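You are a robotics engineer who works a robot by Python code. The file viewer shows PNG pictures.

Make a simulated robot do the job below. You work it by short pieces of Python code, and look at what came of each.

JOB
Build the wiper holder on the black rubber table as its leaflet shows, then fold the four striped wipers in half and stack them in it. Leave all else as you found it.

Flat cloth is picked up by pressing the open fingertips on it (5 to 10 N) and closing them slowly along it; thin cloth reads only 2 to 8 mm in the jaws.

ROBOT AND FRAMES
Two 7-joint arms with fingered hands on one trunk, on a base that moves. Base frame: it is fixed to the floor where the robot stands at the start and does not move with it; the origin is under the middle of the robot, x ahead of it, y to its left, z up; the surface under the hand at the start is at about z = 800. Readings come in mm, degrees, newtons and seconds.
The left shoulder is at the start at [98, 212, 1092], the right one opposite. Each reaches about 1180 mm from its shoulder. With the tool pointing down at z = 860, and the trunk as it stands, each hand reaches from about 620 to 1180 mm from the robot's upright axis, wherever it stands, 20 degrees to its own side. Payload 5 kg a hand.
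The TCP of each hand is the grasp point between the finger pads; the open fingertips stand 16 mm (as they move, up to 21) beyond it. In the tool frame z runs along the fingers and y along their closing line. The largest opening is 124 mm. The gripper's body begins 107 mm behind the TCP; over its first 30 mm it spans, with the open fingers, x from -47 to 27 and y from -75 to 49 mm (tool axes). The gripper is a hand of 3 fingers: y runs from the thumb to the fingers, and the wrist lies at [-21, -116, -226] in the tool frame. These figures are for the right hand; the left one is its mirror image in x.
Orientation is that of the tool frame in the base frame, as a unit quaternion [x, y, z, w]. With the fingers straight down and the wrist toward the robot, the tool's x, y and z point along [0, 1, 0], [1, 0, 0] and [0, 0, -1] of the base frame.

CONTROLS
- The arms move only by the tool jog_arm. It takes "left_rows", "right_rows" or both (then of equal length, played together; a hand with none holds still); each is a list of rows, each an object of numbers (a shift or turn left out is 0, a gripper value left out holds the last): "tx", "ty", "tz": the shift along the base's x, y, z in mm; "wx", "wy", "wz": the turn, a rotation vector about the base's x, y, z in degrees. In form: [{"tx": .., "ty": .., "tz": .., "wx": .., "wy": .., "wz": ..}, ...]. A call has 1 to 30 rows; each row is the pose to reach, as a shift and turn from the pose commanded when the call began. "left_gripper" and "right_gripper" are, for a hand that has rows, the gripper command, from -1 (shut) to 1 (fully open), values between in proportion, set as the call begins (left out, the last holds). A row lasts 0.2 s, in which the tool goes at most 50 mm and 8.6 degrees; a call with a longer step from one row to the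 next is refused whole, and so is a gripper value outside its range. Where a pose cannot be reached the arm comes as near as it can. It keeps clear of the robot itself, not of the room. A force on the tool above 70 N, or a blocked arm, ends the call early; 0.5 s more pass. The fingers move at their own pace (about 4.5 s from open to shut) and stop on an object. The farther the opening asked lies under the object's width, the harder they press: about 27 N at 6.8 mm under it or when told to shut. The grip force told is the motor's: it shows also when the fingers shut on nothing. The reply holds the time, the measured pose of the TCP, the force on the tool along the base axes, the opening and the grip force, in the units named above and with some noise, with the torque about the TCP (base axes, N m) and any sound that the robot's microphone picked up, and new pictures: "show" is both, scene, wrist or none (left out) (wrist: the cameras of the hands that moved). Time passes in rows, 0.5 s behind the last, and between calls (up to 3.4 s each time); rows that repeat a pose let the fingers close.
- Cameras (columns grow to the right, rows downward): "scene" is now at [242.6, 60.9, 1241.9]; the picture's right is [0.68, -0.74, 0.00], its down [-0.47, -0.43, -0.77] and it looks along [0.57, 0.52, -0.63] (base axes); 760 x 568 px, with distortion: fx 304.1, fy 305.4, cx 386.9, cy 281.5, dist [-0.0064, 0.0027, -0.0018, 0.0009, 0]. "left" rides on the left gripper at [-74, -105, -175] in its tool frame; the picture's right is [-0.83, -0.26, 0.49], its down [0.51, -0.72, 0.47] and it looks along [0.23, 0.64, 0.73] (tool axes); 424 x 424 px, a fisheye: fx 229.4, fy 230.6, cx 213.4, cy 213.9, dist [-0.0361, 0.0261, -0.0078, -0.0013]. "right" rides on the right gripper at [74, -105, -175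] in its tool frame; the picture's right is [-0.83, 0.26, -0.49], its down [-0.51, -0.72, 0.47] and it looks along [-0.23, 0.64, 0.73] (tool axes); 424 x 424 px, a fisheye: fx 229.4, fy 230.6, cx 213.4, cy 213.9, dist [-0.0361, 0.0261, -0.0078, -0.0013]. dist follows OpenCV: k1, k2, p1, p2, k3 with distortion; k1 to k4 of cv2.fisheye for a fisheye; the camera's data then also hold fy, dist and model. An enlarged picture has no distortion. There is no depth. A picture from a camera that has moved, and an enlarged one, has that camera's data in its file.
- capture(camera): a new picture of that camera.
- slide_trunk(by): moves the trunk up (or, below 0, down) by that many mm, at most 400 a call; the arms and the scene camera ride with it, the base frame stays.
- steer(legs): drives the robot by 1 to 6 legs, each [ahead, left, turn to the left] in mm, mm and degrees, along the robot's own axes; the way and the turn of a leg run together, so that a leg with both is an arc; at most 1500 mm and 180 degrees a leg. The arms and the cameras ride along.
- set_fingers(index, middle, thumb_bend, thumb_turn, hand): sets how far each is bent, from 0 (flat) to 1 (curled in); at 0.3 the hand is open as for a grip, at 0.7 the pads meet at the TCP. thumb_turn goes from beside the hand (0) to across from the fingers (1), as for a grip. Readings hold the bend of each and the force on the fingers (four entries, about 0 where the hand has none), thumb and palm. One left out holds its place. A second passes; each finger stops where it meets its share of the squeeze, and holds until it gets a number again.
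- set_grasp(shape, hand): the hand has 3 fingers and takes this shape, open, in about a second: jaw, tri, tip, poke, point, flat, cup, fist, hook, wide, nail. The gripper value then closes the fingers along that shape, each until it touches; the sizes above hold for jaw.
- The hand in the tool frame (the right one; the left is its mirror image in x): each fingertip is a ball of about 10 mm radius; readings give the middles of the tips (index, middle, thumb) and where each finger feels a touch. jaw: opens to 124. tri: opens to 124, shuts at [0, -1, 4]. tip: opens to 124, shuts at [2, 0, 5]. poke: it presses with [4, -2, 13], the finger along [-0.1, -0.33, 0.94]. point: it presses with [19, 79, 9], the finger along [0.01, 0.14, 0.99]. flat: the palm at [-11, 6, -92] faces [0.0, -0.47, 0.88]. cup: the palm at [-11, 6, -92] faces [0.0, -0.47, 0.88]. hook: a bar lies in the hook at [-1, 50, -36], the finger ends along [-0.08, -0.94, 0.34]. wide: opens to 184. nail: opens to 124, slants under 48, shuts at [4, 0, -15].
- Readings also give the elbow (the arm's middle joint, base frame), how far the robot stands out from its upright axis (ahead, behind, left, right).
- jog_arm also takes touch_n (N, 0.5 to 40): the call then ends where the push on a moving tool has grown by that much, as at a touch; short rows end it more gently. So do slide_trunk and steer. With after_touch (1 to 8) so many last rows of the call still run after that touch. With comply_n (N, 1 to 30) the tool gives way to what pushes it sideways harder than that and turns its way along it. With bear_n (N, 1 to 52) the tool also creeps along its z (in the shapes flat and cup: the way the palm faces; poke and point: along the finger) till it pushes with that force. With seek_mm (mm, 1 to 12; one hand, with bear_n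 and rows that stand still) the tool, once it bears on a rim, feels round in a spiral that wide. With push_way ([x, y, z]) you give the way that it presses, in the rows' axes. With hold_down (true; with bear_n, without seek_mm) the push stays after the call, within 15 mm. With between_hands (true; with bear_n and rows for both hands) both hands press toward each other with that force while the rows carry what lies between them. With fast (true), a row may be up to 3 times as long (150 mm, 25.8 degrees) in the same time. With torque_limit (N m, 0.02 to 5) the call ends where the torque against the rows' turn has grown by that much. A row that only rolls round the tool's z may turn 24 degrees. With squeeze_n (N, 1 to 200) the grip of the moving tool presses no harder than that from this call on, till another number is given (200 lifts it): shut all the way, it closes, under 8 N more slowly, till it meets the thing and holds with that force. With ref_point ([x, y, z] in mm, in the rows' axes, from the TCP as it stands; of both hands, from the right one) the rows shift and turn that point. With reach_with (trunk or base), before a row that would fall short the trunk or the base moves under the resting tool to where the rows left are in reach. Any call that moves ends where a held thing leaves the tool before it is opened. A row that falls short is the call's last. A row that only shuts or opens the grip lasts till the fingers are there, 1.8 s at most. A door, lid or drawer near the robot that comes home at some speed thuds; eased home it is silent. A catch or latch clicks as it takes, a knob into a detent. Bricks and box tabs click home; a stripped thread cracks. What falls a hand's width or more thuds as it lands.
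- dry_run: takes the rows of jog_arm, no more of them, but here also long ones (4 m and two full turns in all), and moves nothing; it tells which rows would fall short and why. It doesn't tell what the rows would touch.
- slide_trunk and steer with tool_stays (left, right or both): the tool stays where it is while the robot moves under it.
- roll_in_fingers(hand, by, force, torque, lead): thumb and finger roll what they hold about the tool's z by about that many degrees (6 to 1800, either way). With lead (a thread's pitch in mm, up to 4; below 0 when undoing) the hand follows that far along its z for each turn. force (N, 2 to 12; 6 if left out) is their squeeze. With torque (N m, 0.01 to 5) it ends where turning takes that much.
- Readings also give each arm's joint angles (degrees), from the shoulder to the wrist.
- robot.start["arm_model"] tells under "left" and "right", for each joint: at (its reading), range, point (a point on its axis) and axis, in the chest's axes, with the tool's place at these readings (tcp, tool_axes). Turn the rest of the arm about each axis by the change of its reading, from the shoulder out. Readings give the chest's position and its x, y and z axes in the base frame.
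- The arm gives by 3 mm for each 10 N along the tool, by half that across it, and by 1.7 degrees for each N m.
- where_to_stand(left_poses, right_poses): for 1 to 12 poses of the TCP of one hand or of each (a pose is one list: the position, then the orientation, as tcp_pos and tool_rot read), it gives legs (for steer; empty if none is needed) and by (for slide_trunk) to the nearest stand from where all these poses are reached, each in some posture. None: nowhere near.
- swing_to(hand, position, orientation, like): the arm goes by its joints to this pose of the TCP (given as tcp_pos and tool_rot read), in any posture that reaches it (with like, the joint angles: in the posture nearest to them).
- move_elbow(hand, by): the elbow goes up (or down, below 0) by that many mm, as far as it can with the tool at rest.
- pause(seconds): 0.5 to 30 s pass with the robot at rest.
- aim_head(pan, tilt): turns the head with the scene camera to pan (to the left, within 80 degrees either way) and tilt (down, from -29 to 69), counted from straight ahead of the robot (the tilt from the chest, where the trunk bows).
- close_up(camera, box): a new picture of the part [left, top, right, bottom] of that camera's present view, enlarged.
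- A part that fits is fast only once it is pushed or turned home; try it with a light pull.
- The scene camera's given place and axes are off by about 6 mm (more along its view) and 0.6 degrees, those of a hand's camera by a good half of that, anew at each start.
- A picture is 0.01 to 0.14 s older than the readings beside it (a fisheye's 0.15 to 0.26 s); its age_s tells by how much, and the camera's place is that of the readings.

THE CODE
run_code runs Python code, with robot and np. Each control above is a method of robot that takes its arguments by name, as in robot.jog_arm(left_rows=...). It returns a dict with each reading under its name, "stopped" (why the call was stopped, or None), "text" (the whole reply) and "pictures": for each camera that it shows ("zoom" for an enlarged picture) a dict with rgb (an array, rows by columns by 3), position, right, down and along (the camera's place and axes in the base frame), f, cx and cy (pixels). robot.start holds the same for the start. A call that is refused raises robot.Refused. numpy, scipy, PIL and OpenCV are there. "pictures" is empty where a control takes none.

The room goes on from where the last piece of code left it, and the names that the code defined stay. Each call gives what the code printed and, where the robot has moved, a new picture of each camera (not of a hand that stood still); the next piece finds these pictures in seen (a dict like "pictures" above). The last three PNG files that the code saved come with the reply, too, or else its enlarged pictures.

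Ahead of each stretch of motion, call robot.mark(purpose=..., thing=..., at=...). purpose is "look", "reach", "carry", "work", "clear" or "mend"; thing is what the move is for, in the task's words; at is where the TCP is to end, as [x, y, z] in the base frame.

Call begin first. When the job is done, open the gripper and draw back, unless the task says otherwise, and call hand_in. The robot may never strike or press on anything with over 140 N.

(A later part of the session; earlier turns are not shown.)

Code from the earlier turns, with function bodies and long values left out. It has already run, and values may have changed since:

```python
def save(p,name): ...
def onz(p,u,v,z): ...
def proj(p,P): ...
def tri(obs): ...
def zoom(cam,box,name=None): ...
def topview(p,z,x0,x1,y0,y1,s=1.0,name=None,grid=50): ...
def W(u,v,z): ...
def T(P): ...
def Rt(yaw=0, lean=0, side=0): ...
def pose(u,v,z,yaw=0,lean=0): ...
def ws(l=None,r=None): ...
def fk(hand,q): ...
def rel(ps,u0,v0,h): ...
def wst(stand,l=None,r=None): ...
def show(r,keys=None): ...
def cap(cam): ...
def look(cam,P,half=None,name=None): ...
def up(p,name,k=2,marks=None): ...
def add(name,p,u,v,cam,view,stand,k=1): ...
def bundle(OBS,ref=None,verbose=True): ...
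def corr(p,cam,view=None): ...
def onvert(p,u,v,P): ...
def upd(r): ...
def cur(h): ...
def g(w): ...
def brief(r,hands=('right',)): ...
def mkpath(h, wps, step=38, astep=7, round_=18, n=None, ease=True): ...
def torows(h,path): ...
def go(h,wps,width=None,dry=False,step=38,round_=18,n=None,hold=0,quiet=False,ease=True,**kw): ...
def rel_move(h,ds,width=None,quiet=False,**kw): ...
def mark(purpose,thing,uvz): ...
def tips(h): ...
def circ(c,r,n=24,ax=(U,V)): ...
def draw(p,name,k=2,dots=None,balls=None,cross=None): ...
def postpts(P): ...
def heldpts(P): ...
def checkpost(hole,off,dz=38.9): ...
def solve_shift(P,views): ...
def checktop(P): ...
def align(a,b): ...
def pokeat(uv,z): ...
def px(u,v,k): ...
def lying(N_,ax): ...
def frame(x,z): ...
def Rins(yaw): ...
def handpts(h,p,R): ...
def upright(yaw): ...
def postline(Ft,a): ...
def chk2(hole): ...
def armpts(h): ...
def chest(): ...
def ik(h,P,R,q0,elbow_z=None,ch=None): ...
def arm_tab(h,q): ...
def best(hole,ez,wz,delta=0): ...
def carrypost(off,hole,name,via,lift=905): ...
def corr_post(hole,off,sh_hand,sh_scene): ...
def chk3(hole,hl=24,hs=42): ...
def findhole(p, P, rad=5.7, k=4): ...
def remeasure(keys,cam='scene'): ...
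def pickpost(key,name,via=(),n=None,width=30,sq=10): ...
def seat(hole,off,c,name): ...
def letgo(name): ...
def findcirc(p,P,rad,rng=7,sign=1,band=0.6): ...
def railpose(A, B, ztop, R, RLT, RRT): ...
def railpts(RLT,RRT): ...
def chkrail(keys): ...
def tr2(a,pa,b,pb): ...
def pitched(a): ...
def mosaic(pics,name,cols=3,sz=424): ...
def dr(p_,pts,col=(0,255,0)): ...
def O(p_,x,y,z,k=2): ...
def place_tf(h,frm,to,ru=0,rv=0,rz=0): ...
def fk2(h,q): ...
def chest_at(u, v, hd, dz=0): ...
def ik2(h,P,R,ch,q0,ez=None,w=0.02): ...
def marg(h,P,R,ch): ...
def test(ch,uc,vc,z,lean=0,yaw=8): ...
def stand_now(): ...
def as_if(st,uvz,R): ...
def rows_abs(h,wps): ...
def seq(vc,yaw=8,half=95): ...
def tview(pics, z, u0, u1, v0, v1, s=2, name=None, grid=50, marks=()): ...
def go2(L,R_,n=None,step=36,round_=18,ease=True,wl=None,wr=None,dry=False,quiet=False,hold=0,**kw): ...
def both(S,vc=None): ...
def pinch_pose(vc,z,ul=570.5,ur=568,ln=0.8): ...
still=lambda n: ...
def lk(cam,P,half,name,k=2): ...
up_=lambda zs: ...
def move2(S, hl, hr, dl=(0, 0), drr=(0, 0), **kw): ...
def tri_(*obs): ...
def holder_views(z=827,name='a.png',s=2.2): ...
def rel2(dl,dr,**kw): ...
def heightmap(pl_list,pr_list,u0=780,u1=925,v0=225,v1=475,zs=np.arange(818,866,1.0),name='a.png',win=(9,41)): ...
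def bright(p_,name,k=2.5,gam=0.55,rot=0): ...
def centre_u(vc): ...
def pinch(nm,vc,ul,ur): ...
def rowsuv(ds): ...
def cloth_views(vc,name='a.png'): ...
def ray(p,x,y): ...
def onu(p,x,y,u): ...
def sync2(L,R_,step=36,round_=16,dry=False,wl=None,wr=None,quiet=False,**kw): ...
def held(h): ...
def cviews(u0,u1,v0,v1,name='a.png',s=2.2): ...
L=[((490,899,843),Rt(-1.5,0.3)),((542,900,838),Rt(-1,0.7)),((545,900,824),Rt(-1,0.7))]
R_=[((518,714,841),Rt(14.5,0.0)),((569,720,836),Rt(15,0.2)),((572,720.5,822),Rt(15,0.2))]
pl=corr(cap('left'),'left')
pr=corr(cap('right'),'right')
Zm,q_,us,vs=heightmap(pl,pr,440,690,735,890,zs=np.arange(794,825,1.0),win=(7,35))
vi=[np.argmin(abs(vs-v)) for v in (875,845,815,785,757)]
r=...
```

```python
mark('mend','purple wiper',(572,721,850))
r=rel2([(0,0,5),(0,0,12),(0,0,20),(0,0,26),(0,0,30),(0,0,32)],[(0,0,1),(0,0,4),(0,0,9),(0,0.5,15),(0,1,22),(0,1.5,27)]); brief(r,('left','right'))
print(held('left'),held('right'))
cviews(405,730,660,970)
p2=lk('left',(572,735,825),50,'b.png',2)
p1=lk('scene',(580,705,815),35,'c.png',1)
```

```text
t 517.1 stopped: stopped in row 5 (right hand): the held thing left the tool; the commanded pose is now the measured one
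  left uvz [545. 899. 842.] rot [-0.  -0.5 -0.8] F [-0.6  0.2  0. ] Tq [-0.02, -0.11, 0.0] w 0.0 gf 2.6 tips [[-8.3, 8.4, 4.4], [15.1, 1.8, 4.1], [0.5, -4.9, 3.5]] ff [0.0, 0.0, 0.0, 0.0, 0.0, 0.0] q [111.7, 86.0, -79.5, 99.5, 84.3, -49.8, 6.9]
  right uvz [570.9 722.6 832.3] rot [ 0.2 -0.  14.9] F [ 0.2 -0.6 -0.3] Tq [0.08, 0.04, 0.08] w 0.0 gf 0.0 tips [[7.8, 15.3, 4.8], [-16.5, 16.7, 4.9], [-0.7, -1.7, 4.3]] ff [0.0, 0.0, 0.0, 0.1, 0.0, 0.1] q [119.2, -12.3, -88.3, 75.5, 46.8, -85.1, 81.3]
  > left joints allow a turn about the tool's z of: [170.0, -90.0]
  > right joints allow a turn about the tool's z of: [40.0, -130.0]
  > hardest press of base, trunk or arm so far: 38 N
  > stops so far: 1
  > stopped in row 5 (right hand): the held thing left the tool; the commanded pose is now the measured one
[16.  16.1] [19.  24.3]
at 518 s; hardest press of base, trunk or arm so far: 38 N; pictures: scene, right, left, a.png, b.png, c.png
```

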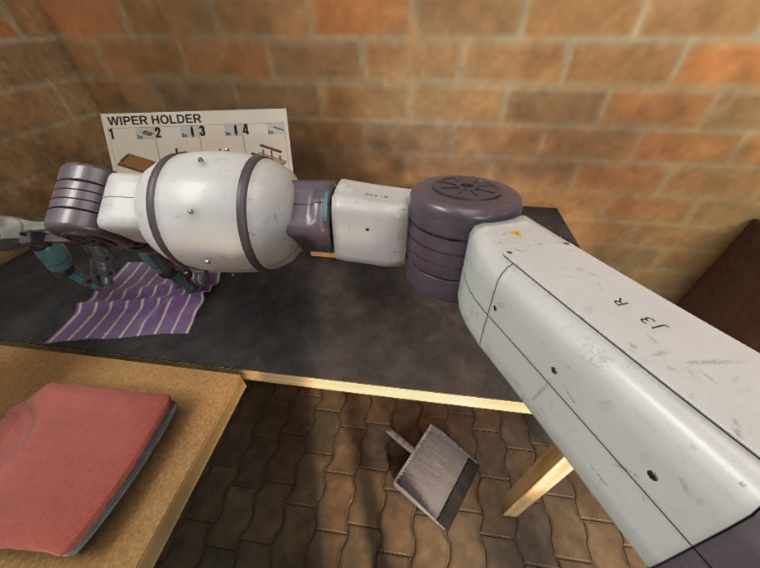

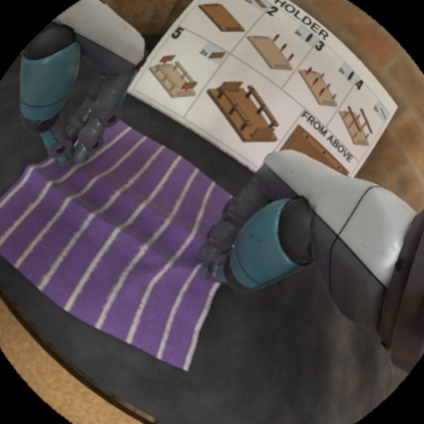

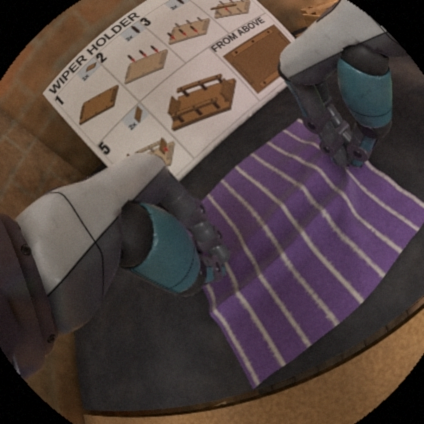

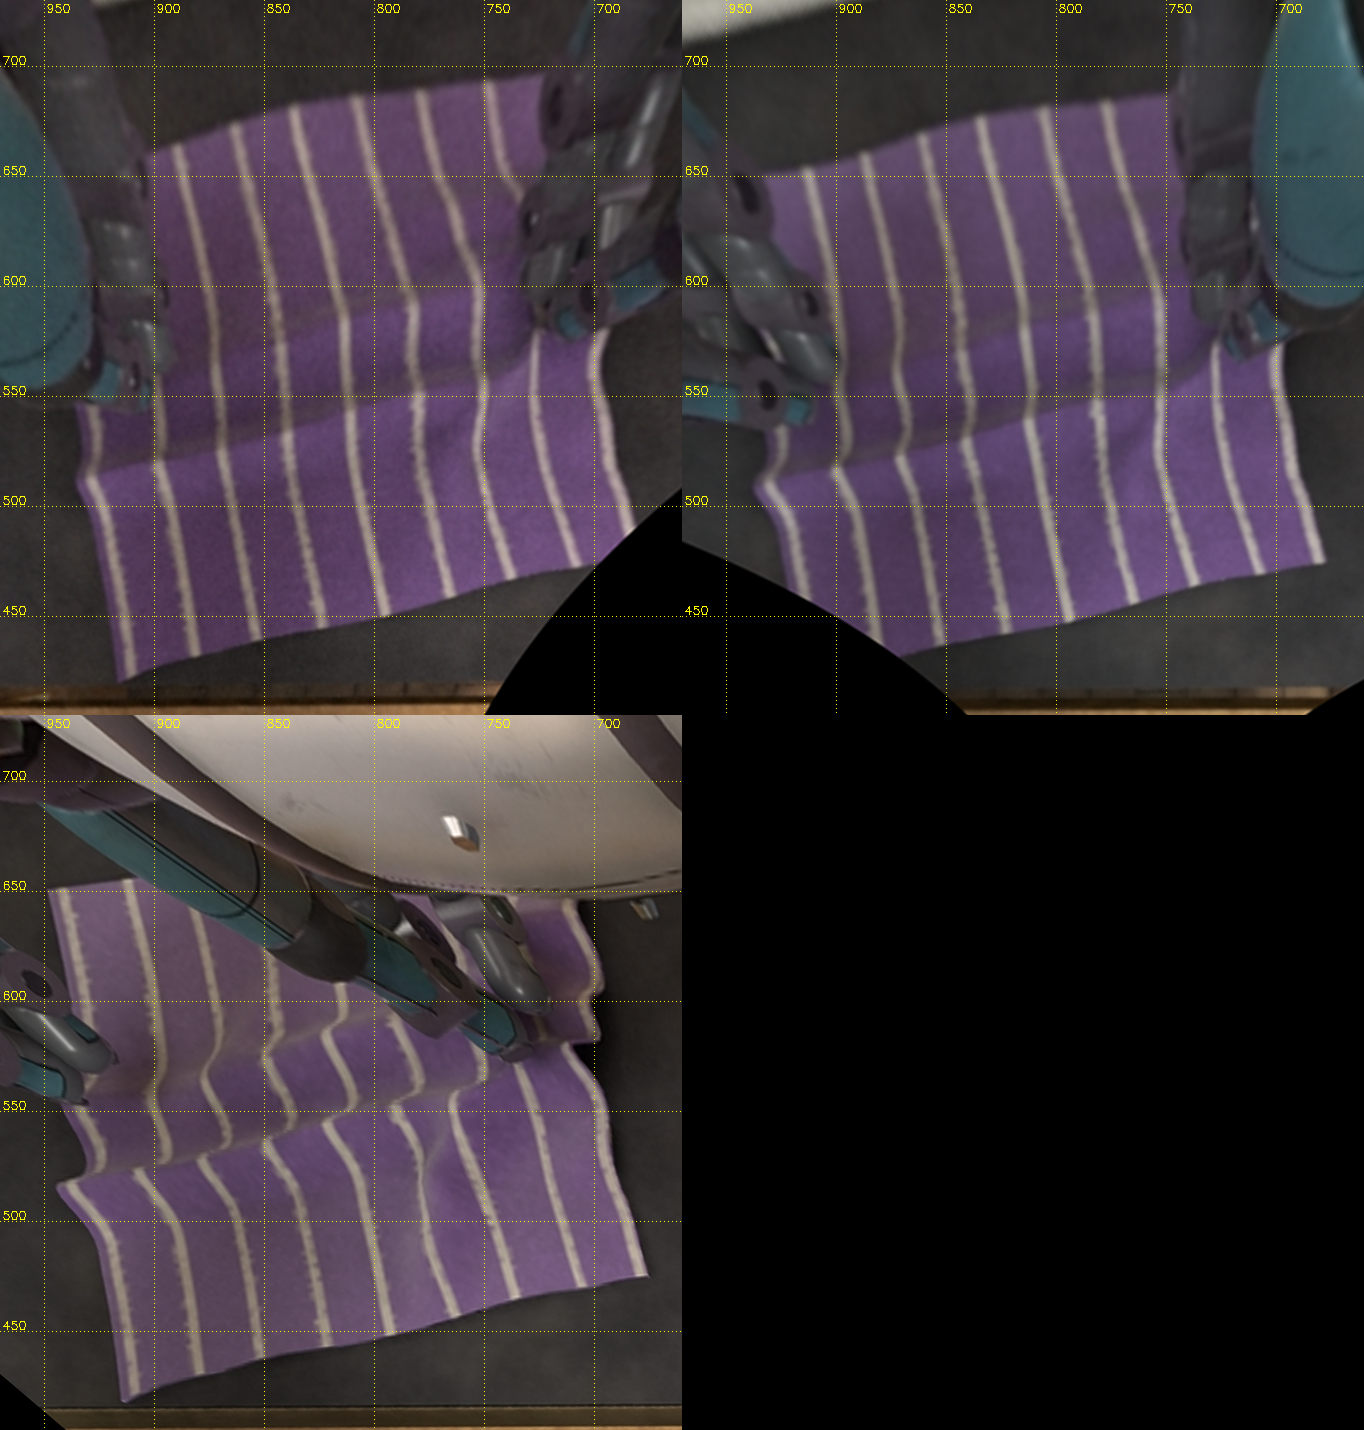

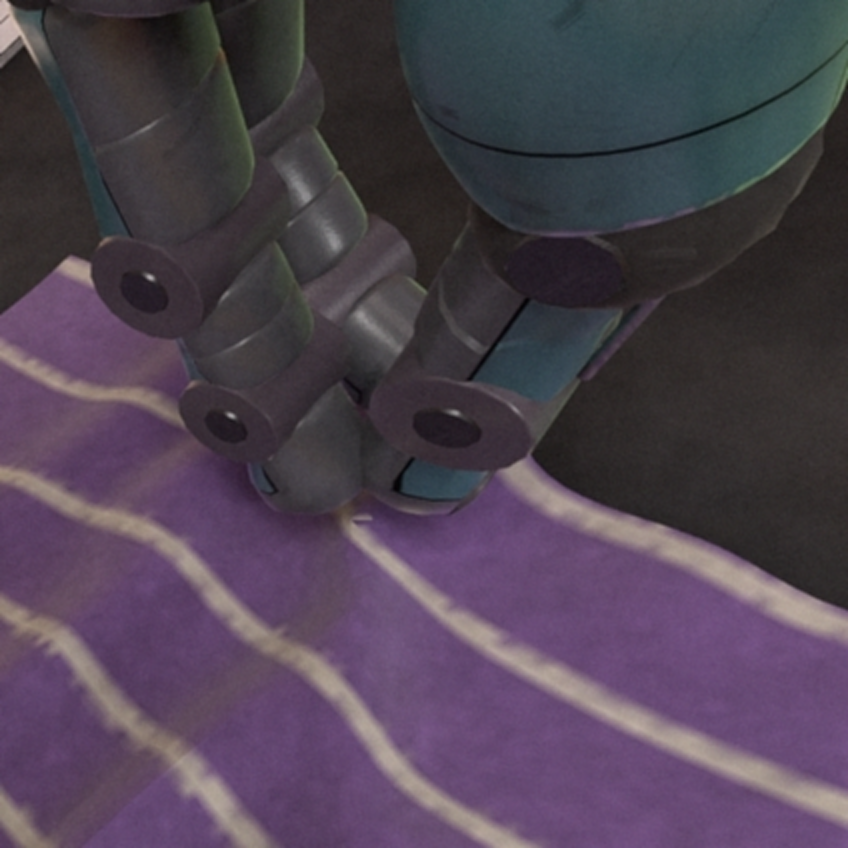

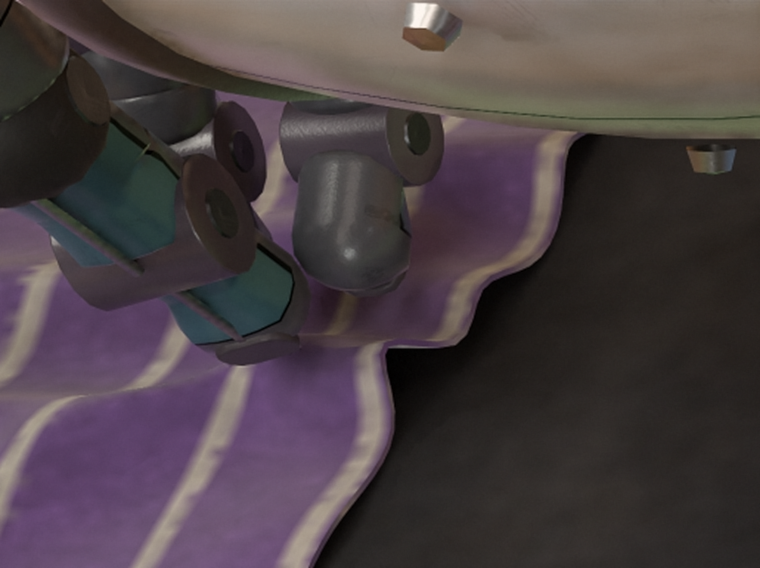

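```python
mark('mend','purple wiper',(662,912,835))
L=[((560,901,846),Rt(-1,0.3)),((620,911,838),Rt(-1,0.0)),((625,912,824),Rt(-1,0.0))]
R_=[((582,724,846),Rt(15,0.0)),((655,733,838),Rt(15,-0.4)),((661,734,822),Rt(15,-0.4))]
r=sync2(L,R_,step=20,round_=5,wl=14,wr=14,quiet=True)
r=robot.jog_arm(left_rows=still(5),right_rows=still(5),bear_n=7); upd(r); brief(r,('left','right'))
cviews(405,730,660,970)
```

```text
elbows [  67.  924. 1068.] [ 457.  252. 1047.]
t 521.4 stopped: None
  left uvz [624.9 912.8 818.5] rot [ 0.1 -0.5 -0.8] F [-0.2  2.   7.1] Tq [-0.01, -0.13, 0.07] w 14.5 gf 0.0 tips [[-9.3, 15.6, 5.7], [15.0, 17.3, 5.2], [-0.9, -18.2, 2.9]] ff [0.1, 0.0, 0.0, 0.0, 1.5, 0.0] q [109.8, 75.8, -77.4, 86.7, 84.4, -49.7, 3.0]
  right uvz [661.2 733.9 816.2] rot [ 0.1 -0.1 15. ] F [ 1.4 -0.4  6.4] Tq [0.11, -0.05, 0.08] w 14.2 gf 0.1 tips [[8.6, 16.7, 4.6], [-15.6, 15.4, 4.9], [0.6, -17.3, 3.1]] ff [0.0, 0.1, 0.0, 0.0, 0.3, 0.0] q [118.0, -15.4, -87.1, 59.1, 46.7, -76.5, 70.7]
  > left joints allow a turn about the tool's z of: [150.0, -60.0]
  > right joints allow a turn about the tool's z of: [20.0, -90.0]
  > hardest press of base, trunk or arm so far: 38 N
  > stops so far: 1
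at 521 s; hardest press of base, trunk or arm so far: 38 N; pictures: scene, right, left, a.png
```

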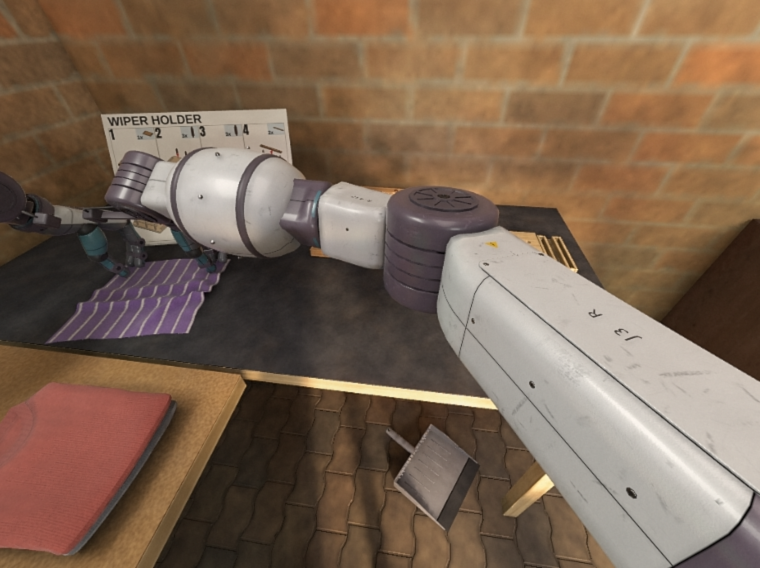

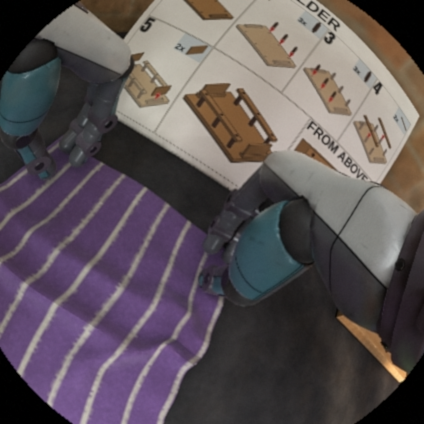

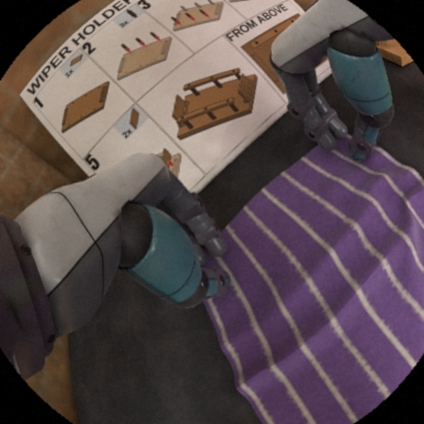

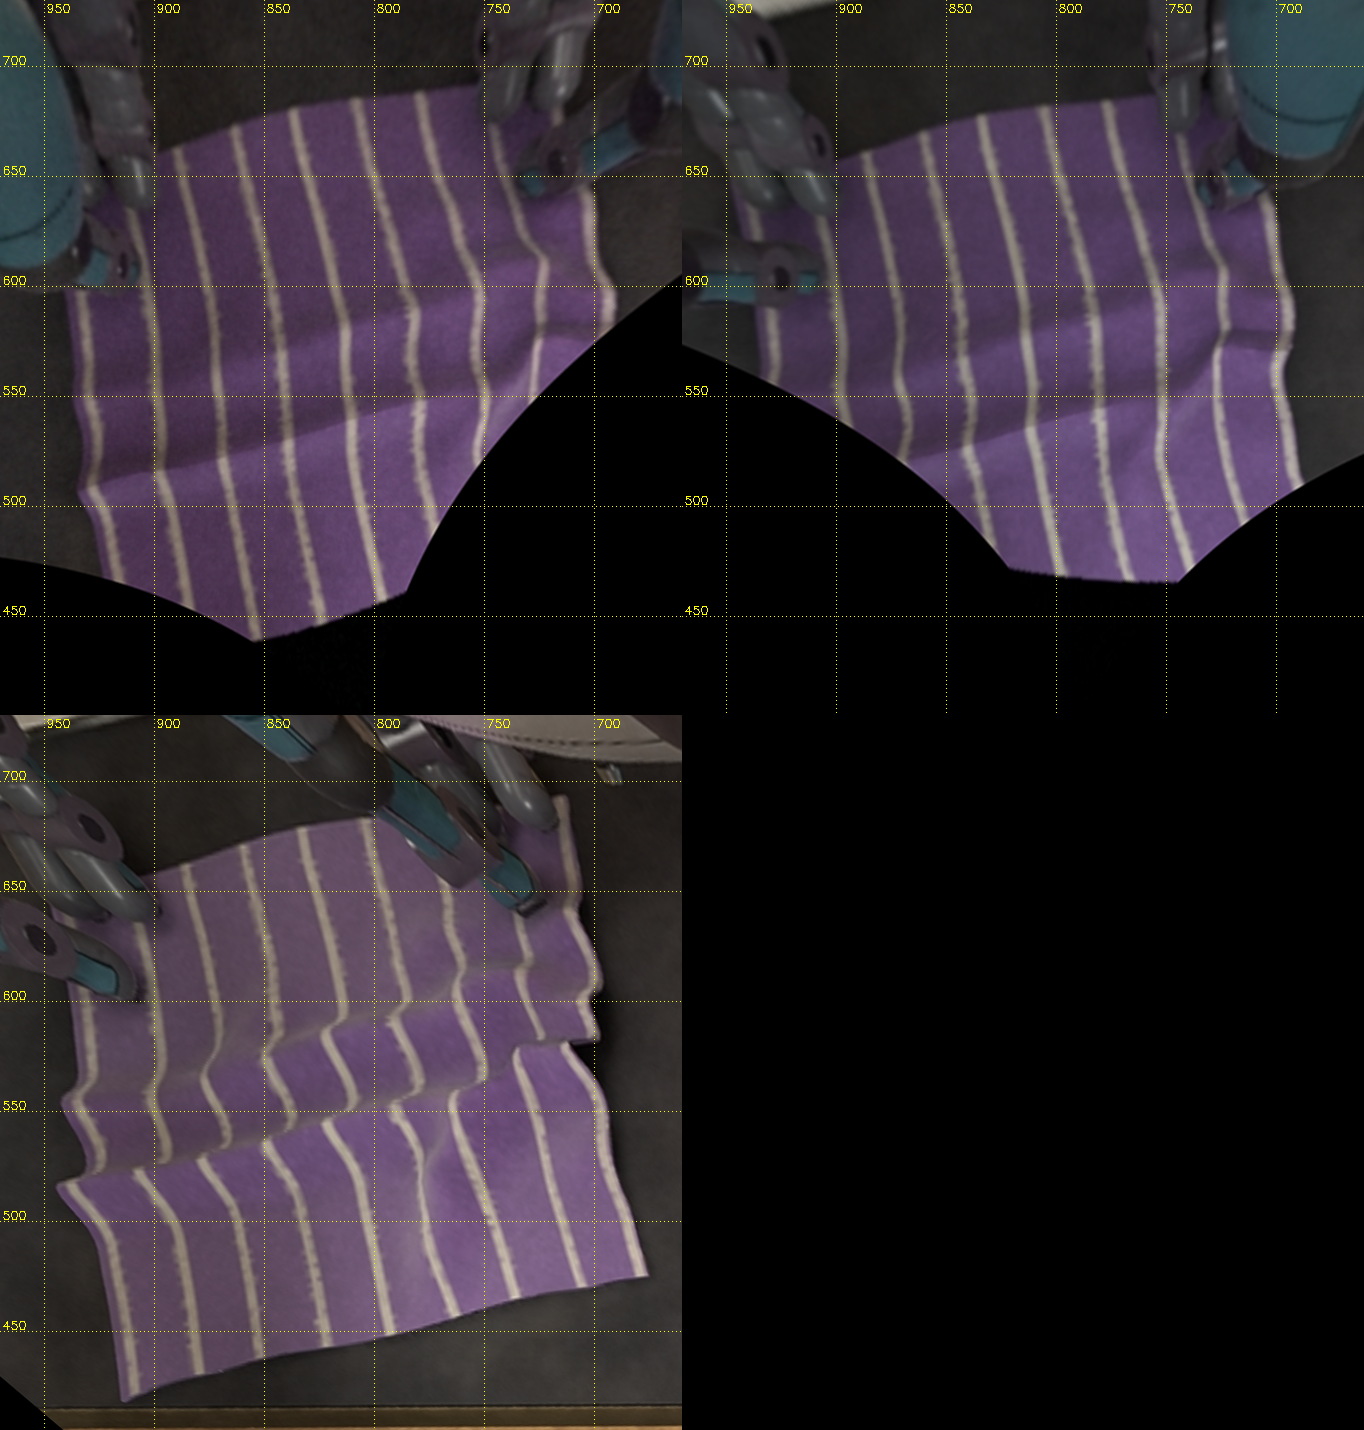

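```python
dl=[(2,0,0,0.3),(6,0,0,0.4),(11,0,0,0.4),(16,0,0,0.4),(21,0,0,0.4),(26,0,0,0.4),(30,0,0.5,0.4),(34,0,3,0.3),(37,0,8,0),(37,0,16,0),(30,0,24,0),(10,-2,28,0),(-15,-5,28,0),(-35,-8,26,0),(-45,-9,24,0)]
dr=[(2,0,0,0),(7,0,0,0),(14,-0.5,0,0),(21,-1,0,0),(28,-1,0,0),(34,-1.5,0,0),(40,-2,0.5,0),(44,-2,3,0),(47,-2,8,0),(47,-2,16,0),(40,-2,24,0),(18,-4,28,0),(-10,-7,28,0),(-35,-10,27,0),(-50,-11,26,0)]
r=robot.jog_arm(left_rows=rowsuv(dl),right_rows=rowsuv(dr)); upd(r); brief(r,('left','right'))
cviews(430,755,660,970)
```

```text
t 524.9 stopped: None
  left uvz [580.1 903.3 837.6] rot [ 0.1 -0.1 -0.8] F [-0.4  0.2 -0.1] Tq [-0.03, -0.07, -0.01] w 14.9 gf 0.0 tips [[-8.2, 17.6, 5.7], [15.3, 15.6, 4.6], [-0.9, -18.2, 2.9]] ff [0.1, 0.1, 0.1, 0.0, 0.0, 0.0] q [108.4, 81.4, -75.0, 94.4, 83.9, -51.3, 5.6]
  right uvz [611.7 722.9 837.8] rot [ 0.   0.2 14.9] F [ 0.3 -0.3 -0.1] Tq [0.01, 0.04, 0.05] w 14.5 gf 0.1 tips [[8.5, 15.7, 5.2], [-15.8, 16.8, 5.2], [-1.4, -18.3, 2.9]] ff [0.0, 0.0, 0.0, 0.0, 0.0, 0.0] q [119.1, -12.7, -86.7, 69.9, 46.8, -82.7, 76.3]
  > left joints allow a turn about the tool's z of: [160.0, -60.0]
  > right joints allow a turn about the tool's z of: [30.0, -110.0]
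  > hardest press of base, trunk or arm so far: 38 N
  > stops so far: 1
at 525 s; hardest press of base, trunk or arm so far: 38 N; pictures: scene, right, left, a.png
```

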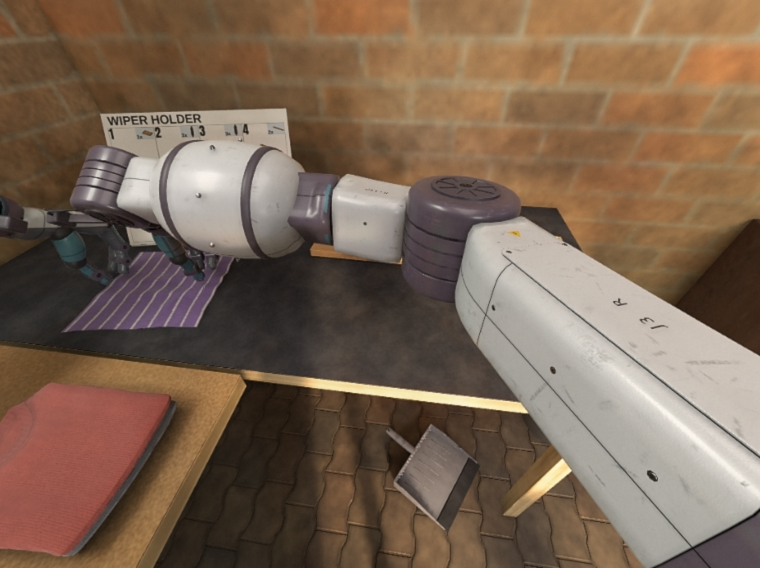

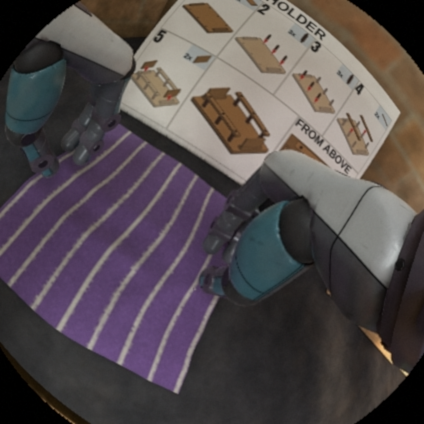

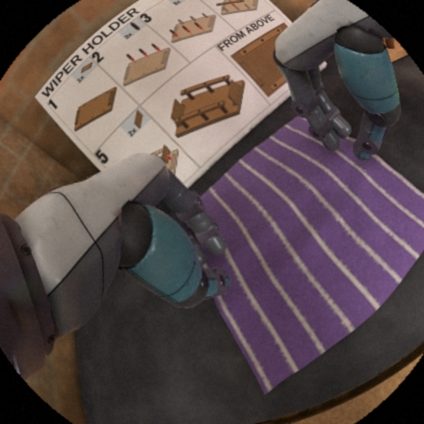

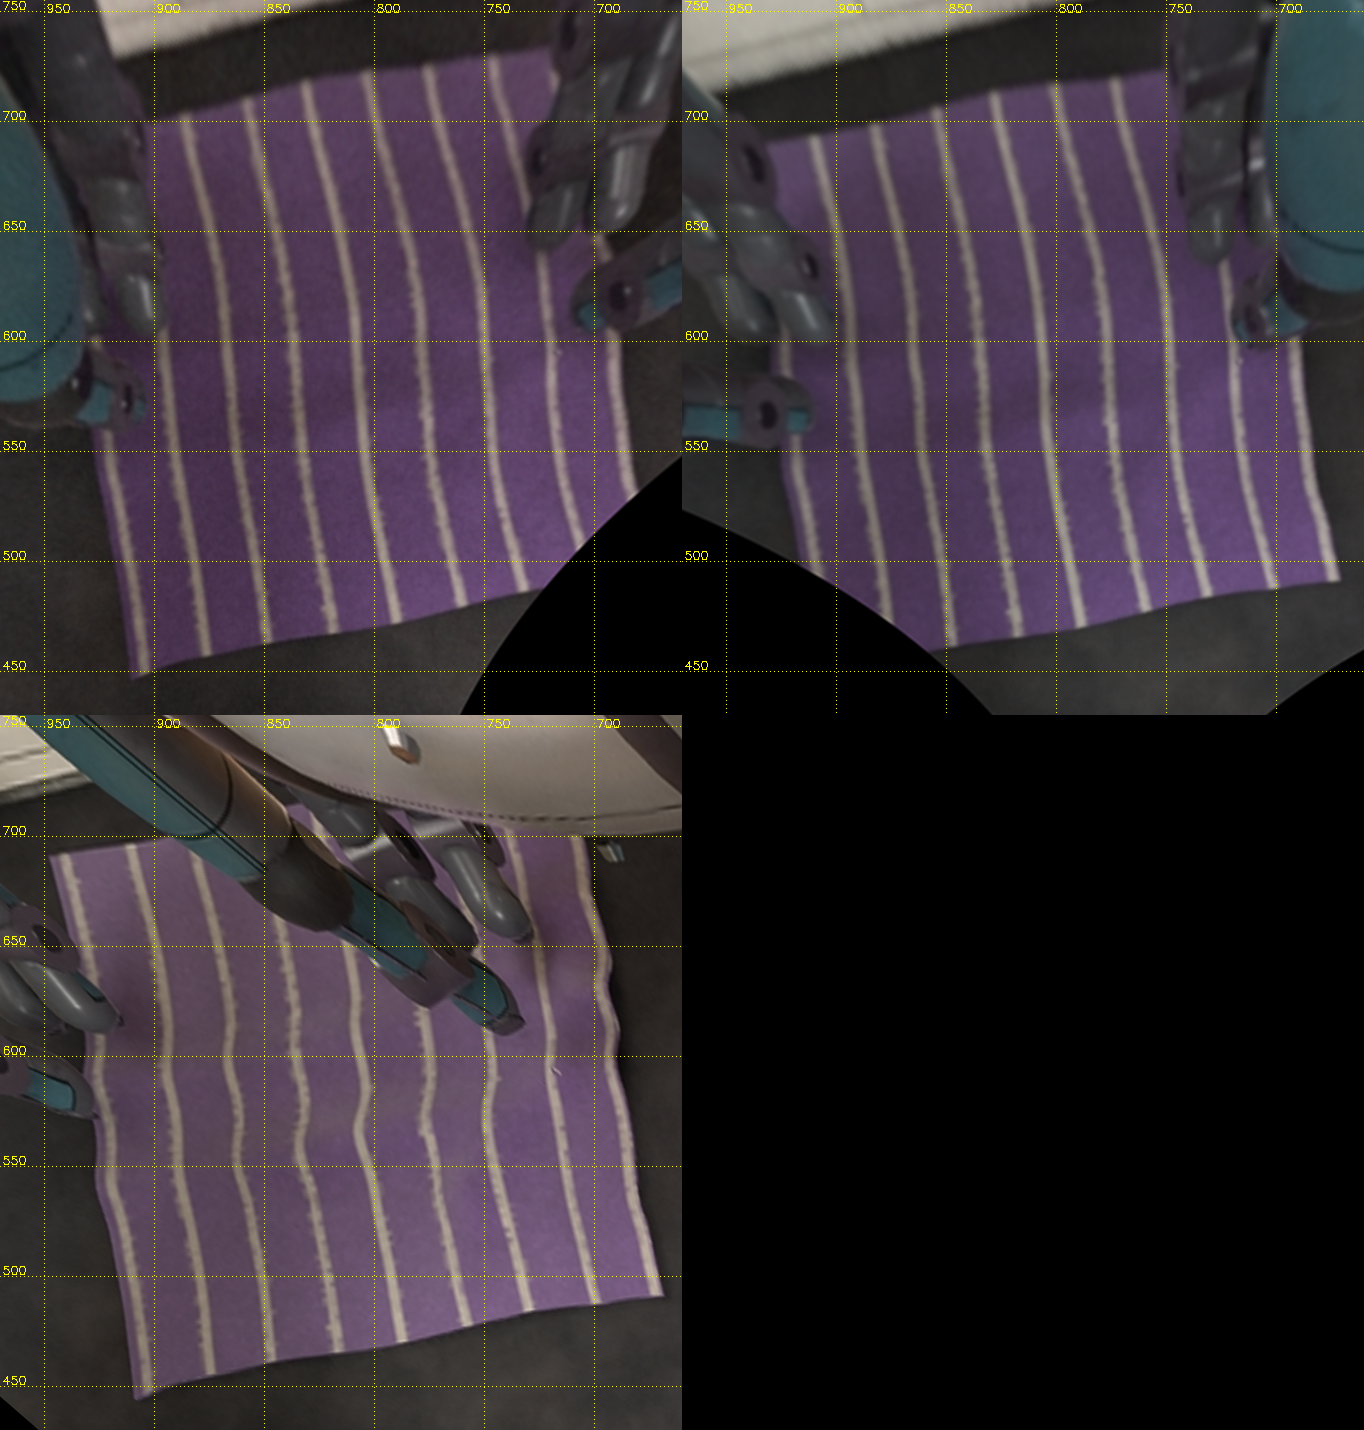

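```python
mark('reach','purple wiper',(573,897,818))
L=[((574,898,834),Rt(2,0.8)),((573,897,823),Rt(3,0.9))]
R_=[((611.5,720,833),Rt(18,0.1)),((611.5,719,821),Rt(19,0.1))]
r=sync2(L,R_,step=6,round_=3,wl=31,wr=31,quiet=True)
print(r['stopped'],r['left_torque'],r['right_torque'],r['left_wrist_force'],r['right_wrist_force'])
r=robot.jog_arm(left_rows=still(5),right_rows=still(5),bear_n=9); upd(r); brief(r,('left','right'))
cviews(430,755,660,970)
```

```text
elbows [  12.  932. 1078.] [ 470.  221. 1040.]
None [-0.02, -0.05, -0.01] [-0.01, 0.07, 0.06] [-0.3, 0.1, 0.1] [0.4, -0.2, 0.2]
t 527.9 stopped: None
  left uvz [572.8 896.5 818.7] rot [ 0.1 -0.8  2.6] F [-0.6  1.3 10. ] Tq [-0.06, 0.07, -0.01] w 32.0 gf 0.1 tips [[-7.2, 24.7, 5.7], [14.5, 25.0, 4.7], [1.2, -26.5, 2.9]] ff [0.0, 0.0, 0.0, 0.0, 2.2, 0.0] q [106.2, 82.3, -75.6, 97.0, 78.9, -48.7, 13.0]
  right uvz [610.4 719.  816.3] rot [ 0.3 -0.4 18.8] F [1.8 0.5 8.1] Tq [0.19, -0.03, 0.11] w 31.7 gf 0.1 tips [[8.2, 25.0, 4.0], [-16.2, 25.2, 4.6], [-0.1, -26.1, 2.6]] ff [0.0, 0.0, 0.0, 0.1, 0.9, 0.1] q [117.2, -11.2, -87.4, 71.4, 45.4, -79.5, 73.7]
  > left joints allow a turn about the tool's z of: [170.0, -90.0]
  > right joints allow a turn about the tool's z of: [40.0, -110.0]
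  > hardest press of base, trunk or arm so far: 38 N
  > stops so far: 1
at 528 s; hardest press of base, trunk or arm so far: 38 N; pictures: scene, right, left, a.png
```

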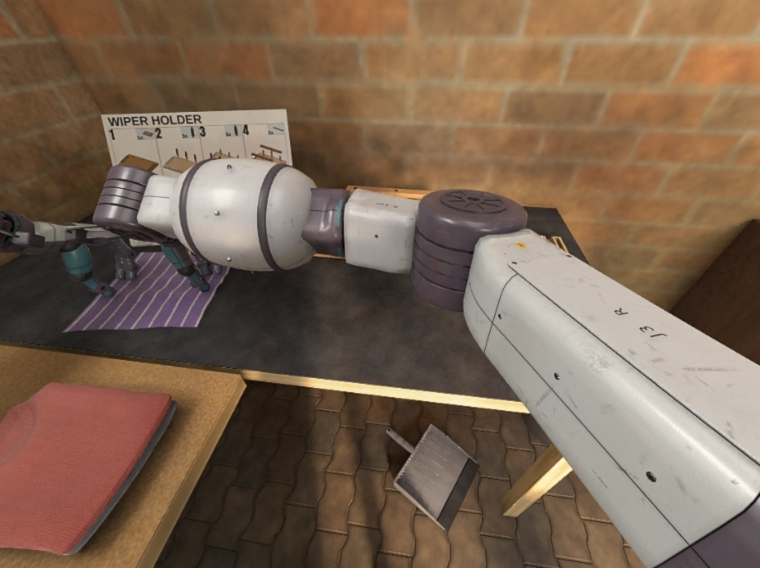

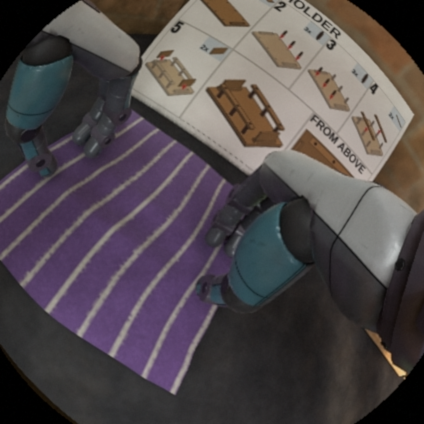

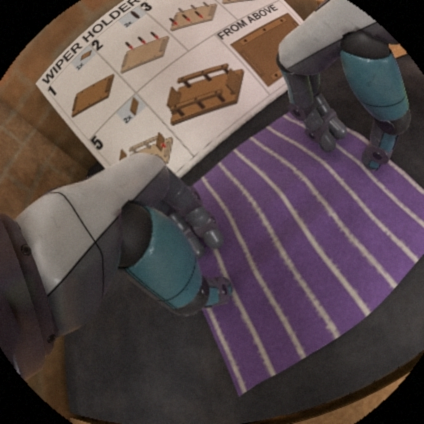

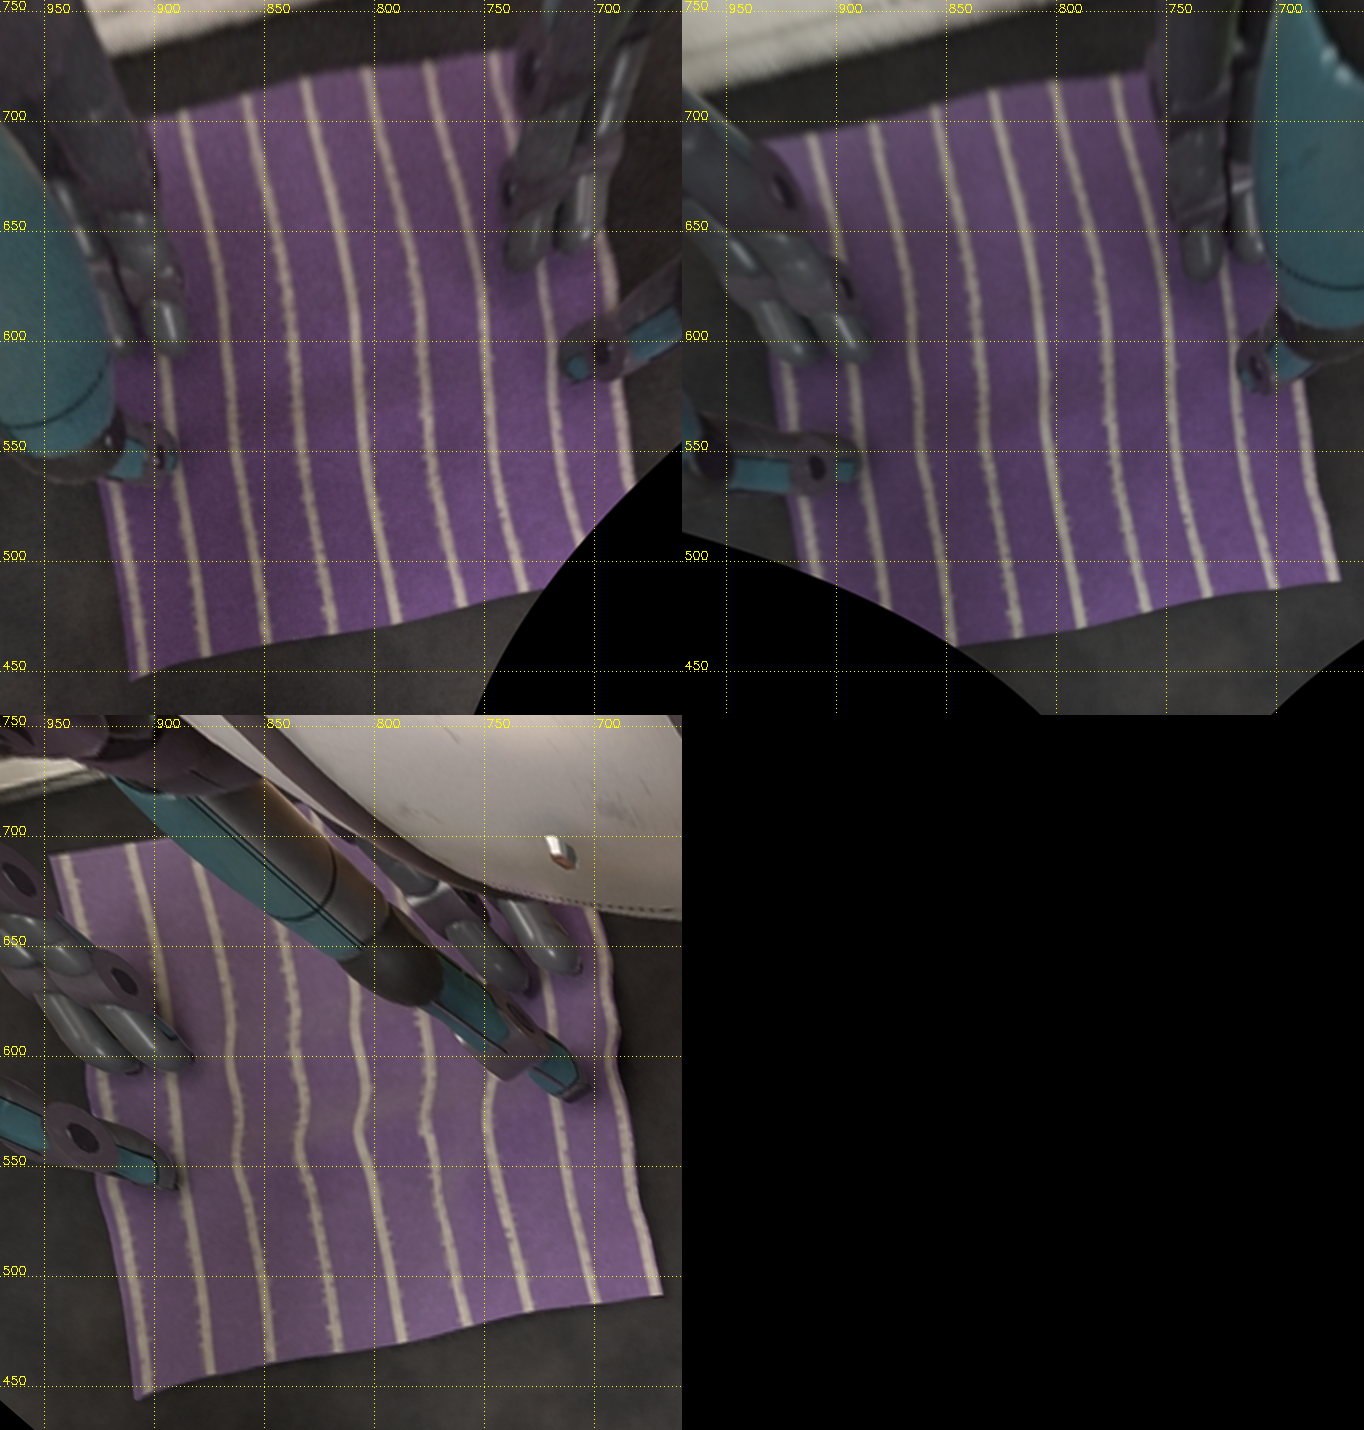

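```python
mark('work','purple wiper',(573,897,818))
r=robot.jog_arm(left_rows=rowsuv([(0,0,0,-0.1)]*5),right_rows=rowsuv([(0,0,0,-0.2)]*5),left_gripper=g(16),right_gripper=g(16),bear_n=9,squeeze_n=24); upd(r); brief(r,('left','right'))
cviews(430,755,660,970)
p2=lk('left',(611,730,812),40,'b.png',2)
p3=lk('right',(573,888,812),40,'c.png',2)
```

```text
t 529.5 stopped: None
  left uvz [572.2 896.9 817.3] rot [ 0.2 -0.9  2.6] F [-1.4  1.5  4.3] Tq [-0.06, -0.1, -0.01] w 11.6 gf 4.3 tips [[-7.3, 10.6, 3.1], [14.9, 12.0, 3.6], [-1.1, -7.8, 1.2]] ff [0.0, 0.0, 0.0, 0.0, 0.0, 0.0] q [106.1, 82.4, -75.6, 97.1, 78.9, -48.4, 13.0]
  right uvz [610.1 718.6 813.7] rot [ 0.  0. 19.] F [0.3 0.1 5.6] Tq [0.06, 0.0, 0.09] w 12.2 gf 6.6 tips [[7.8, 10.1, 3.3], [-15.1, 11.1, 2.8], [1.7, -5.2, -0.7]] ff [0.0, 0.0, 0.0, 0.1, 0.0, 0.0] q [117.1, -11.3, -87.5, 71.2, 45.6, -79.5, 73.5]
  > left joints allow a turn about the tool's z of: [170.0, -90.0]
  > right joints allow a turn about the tool's z of: [40.0, -110.0]
  > hardest press of base, trunk or arm so far: 38 N
  > stops so far: 1
at 530 s; hardest press of base, trunk or arm so far: 38 N; pictures: scene, right, left, a.png, b.png, c.png
```

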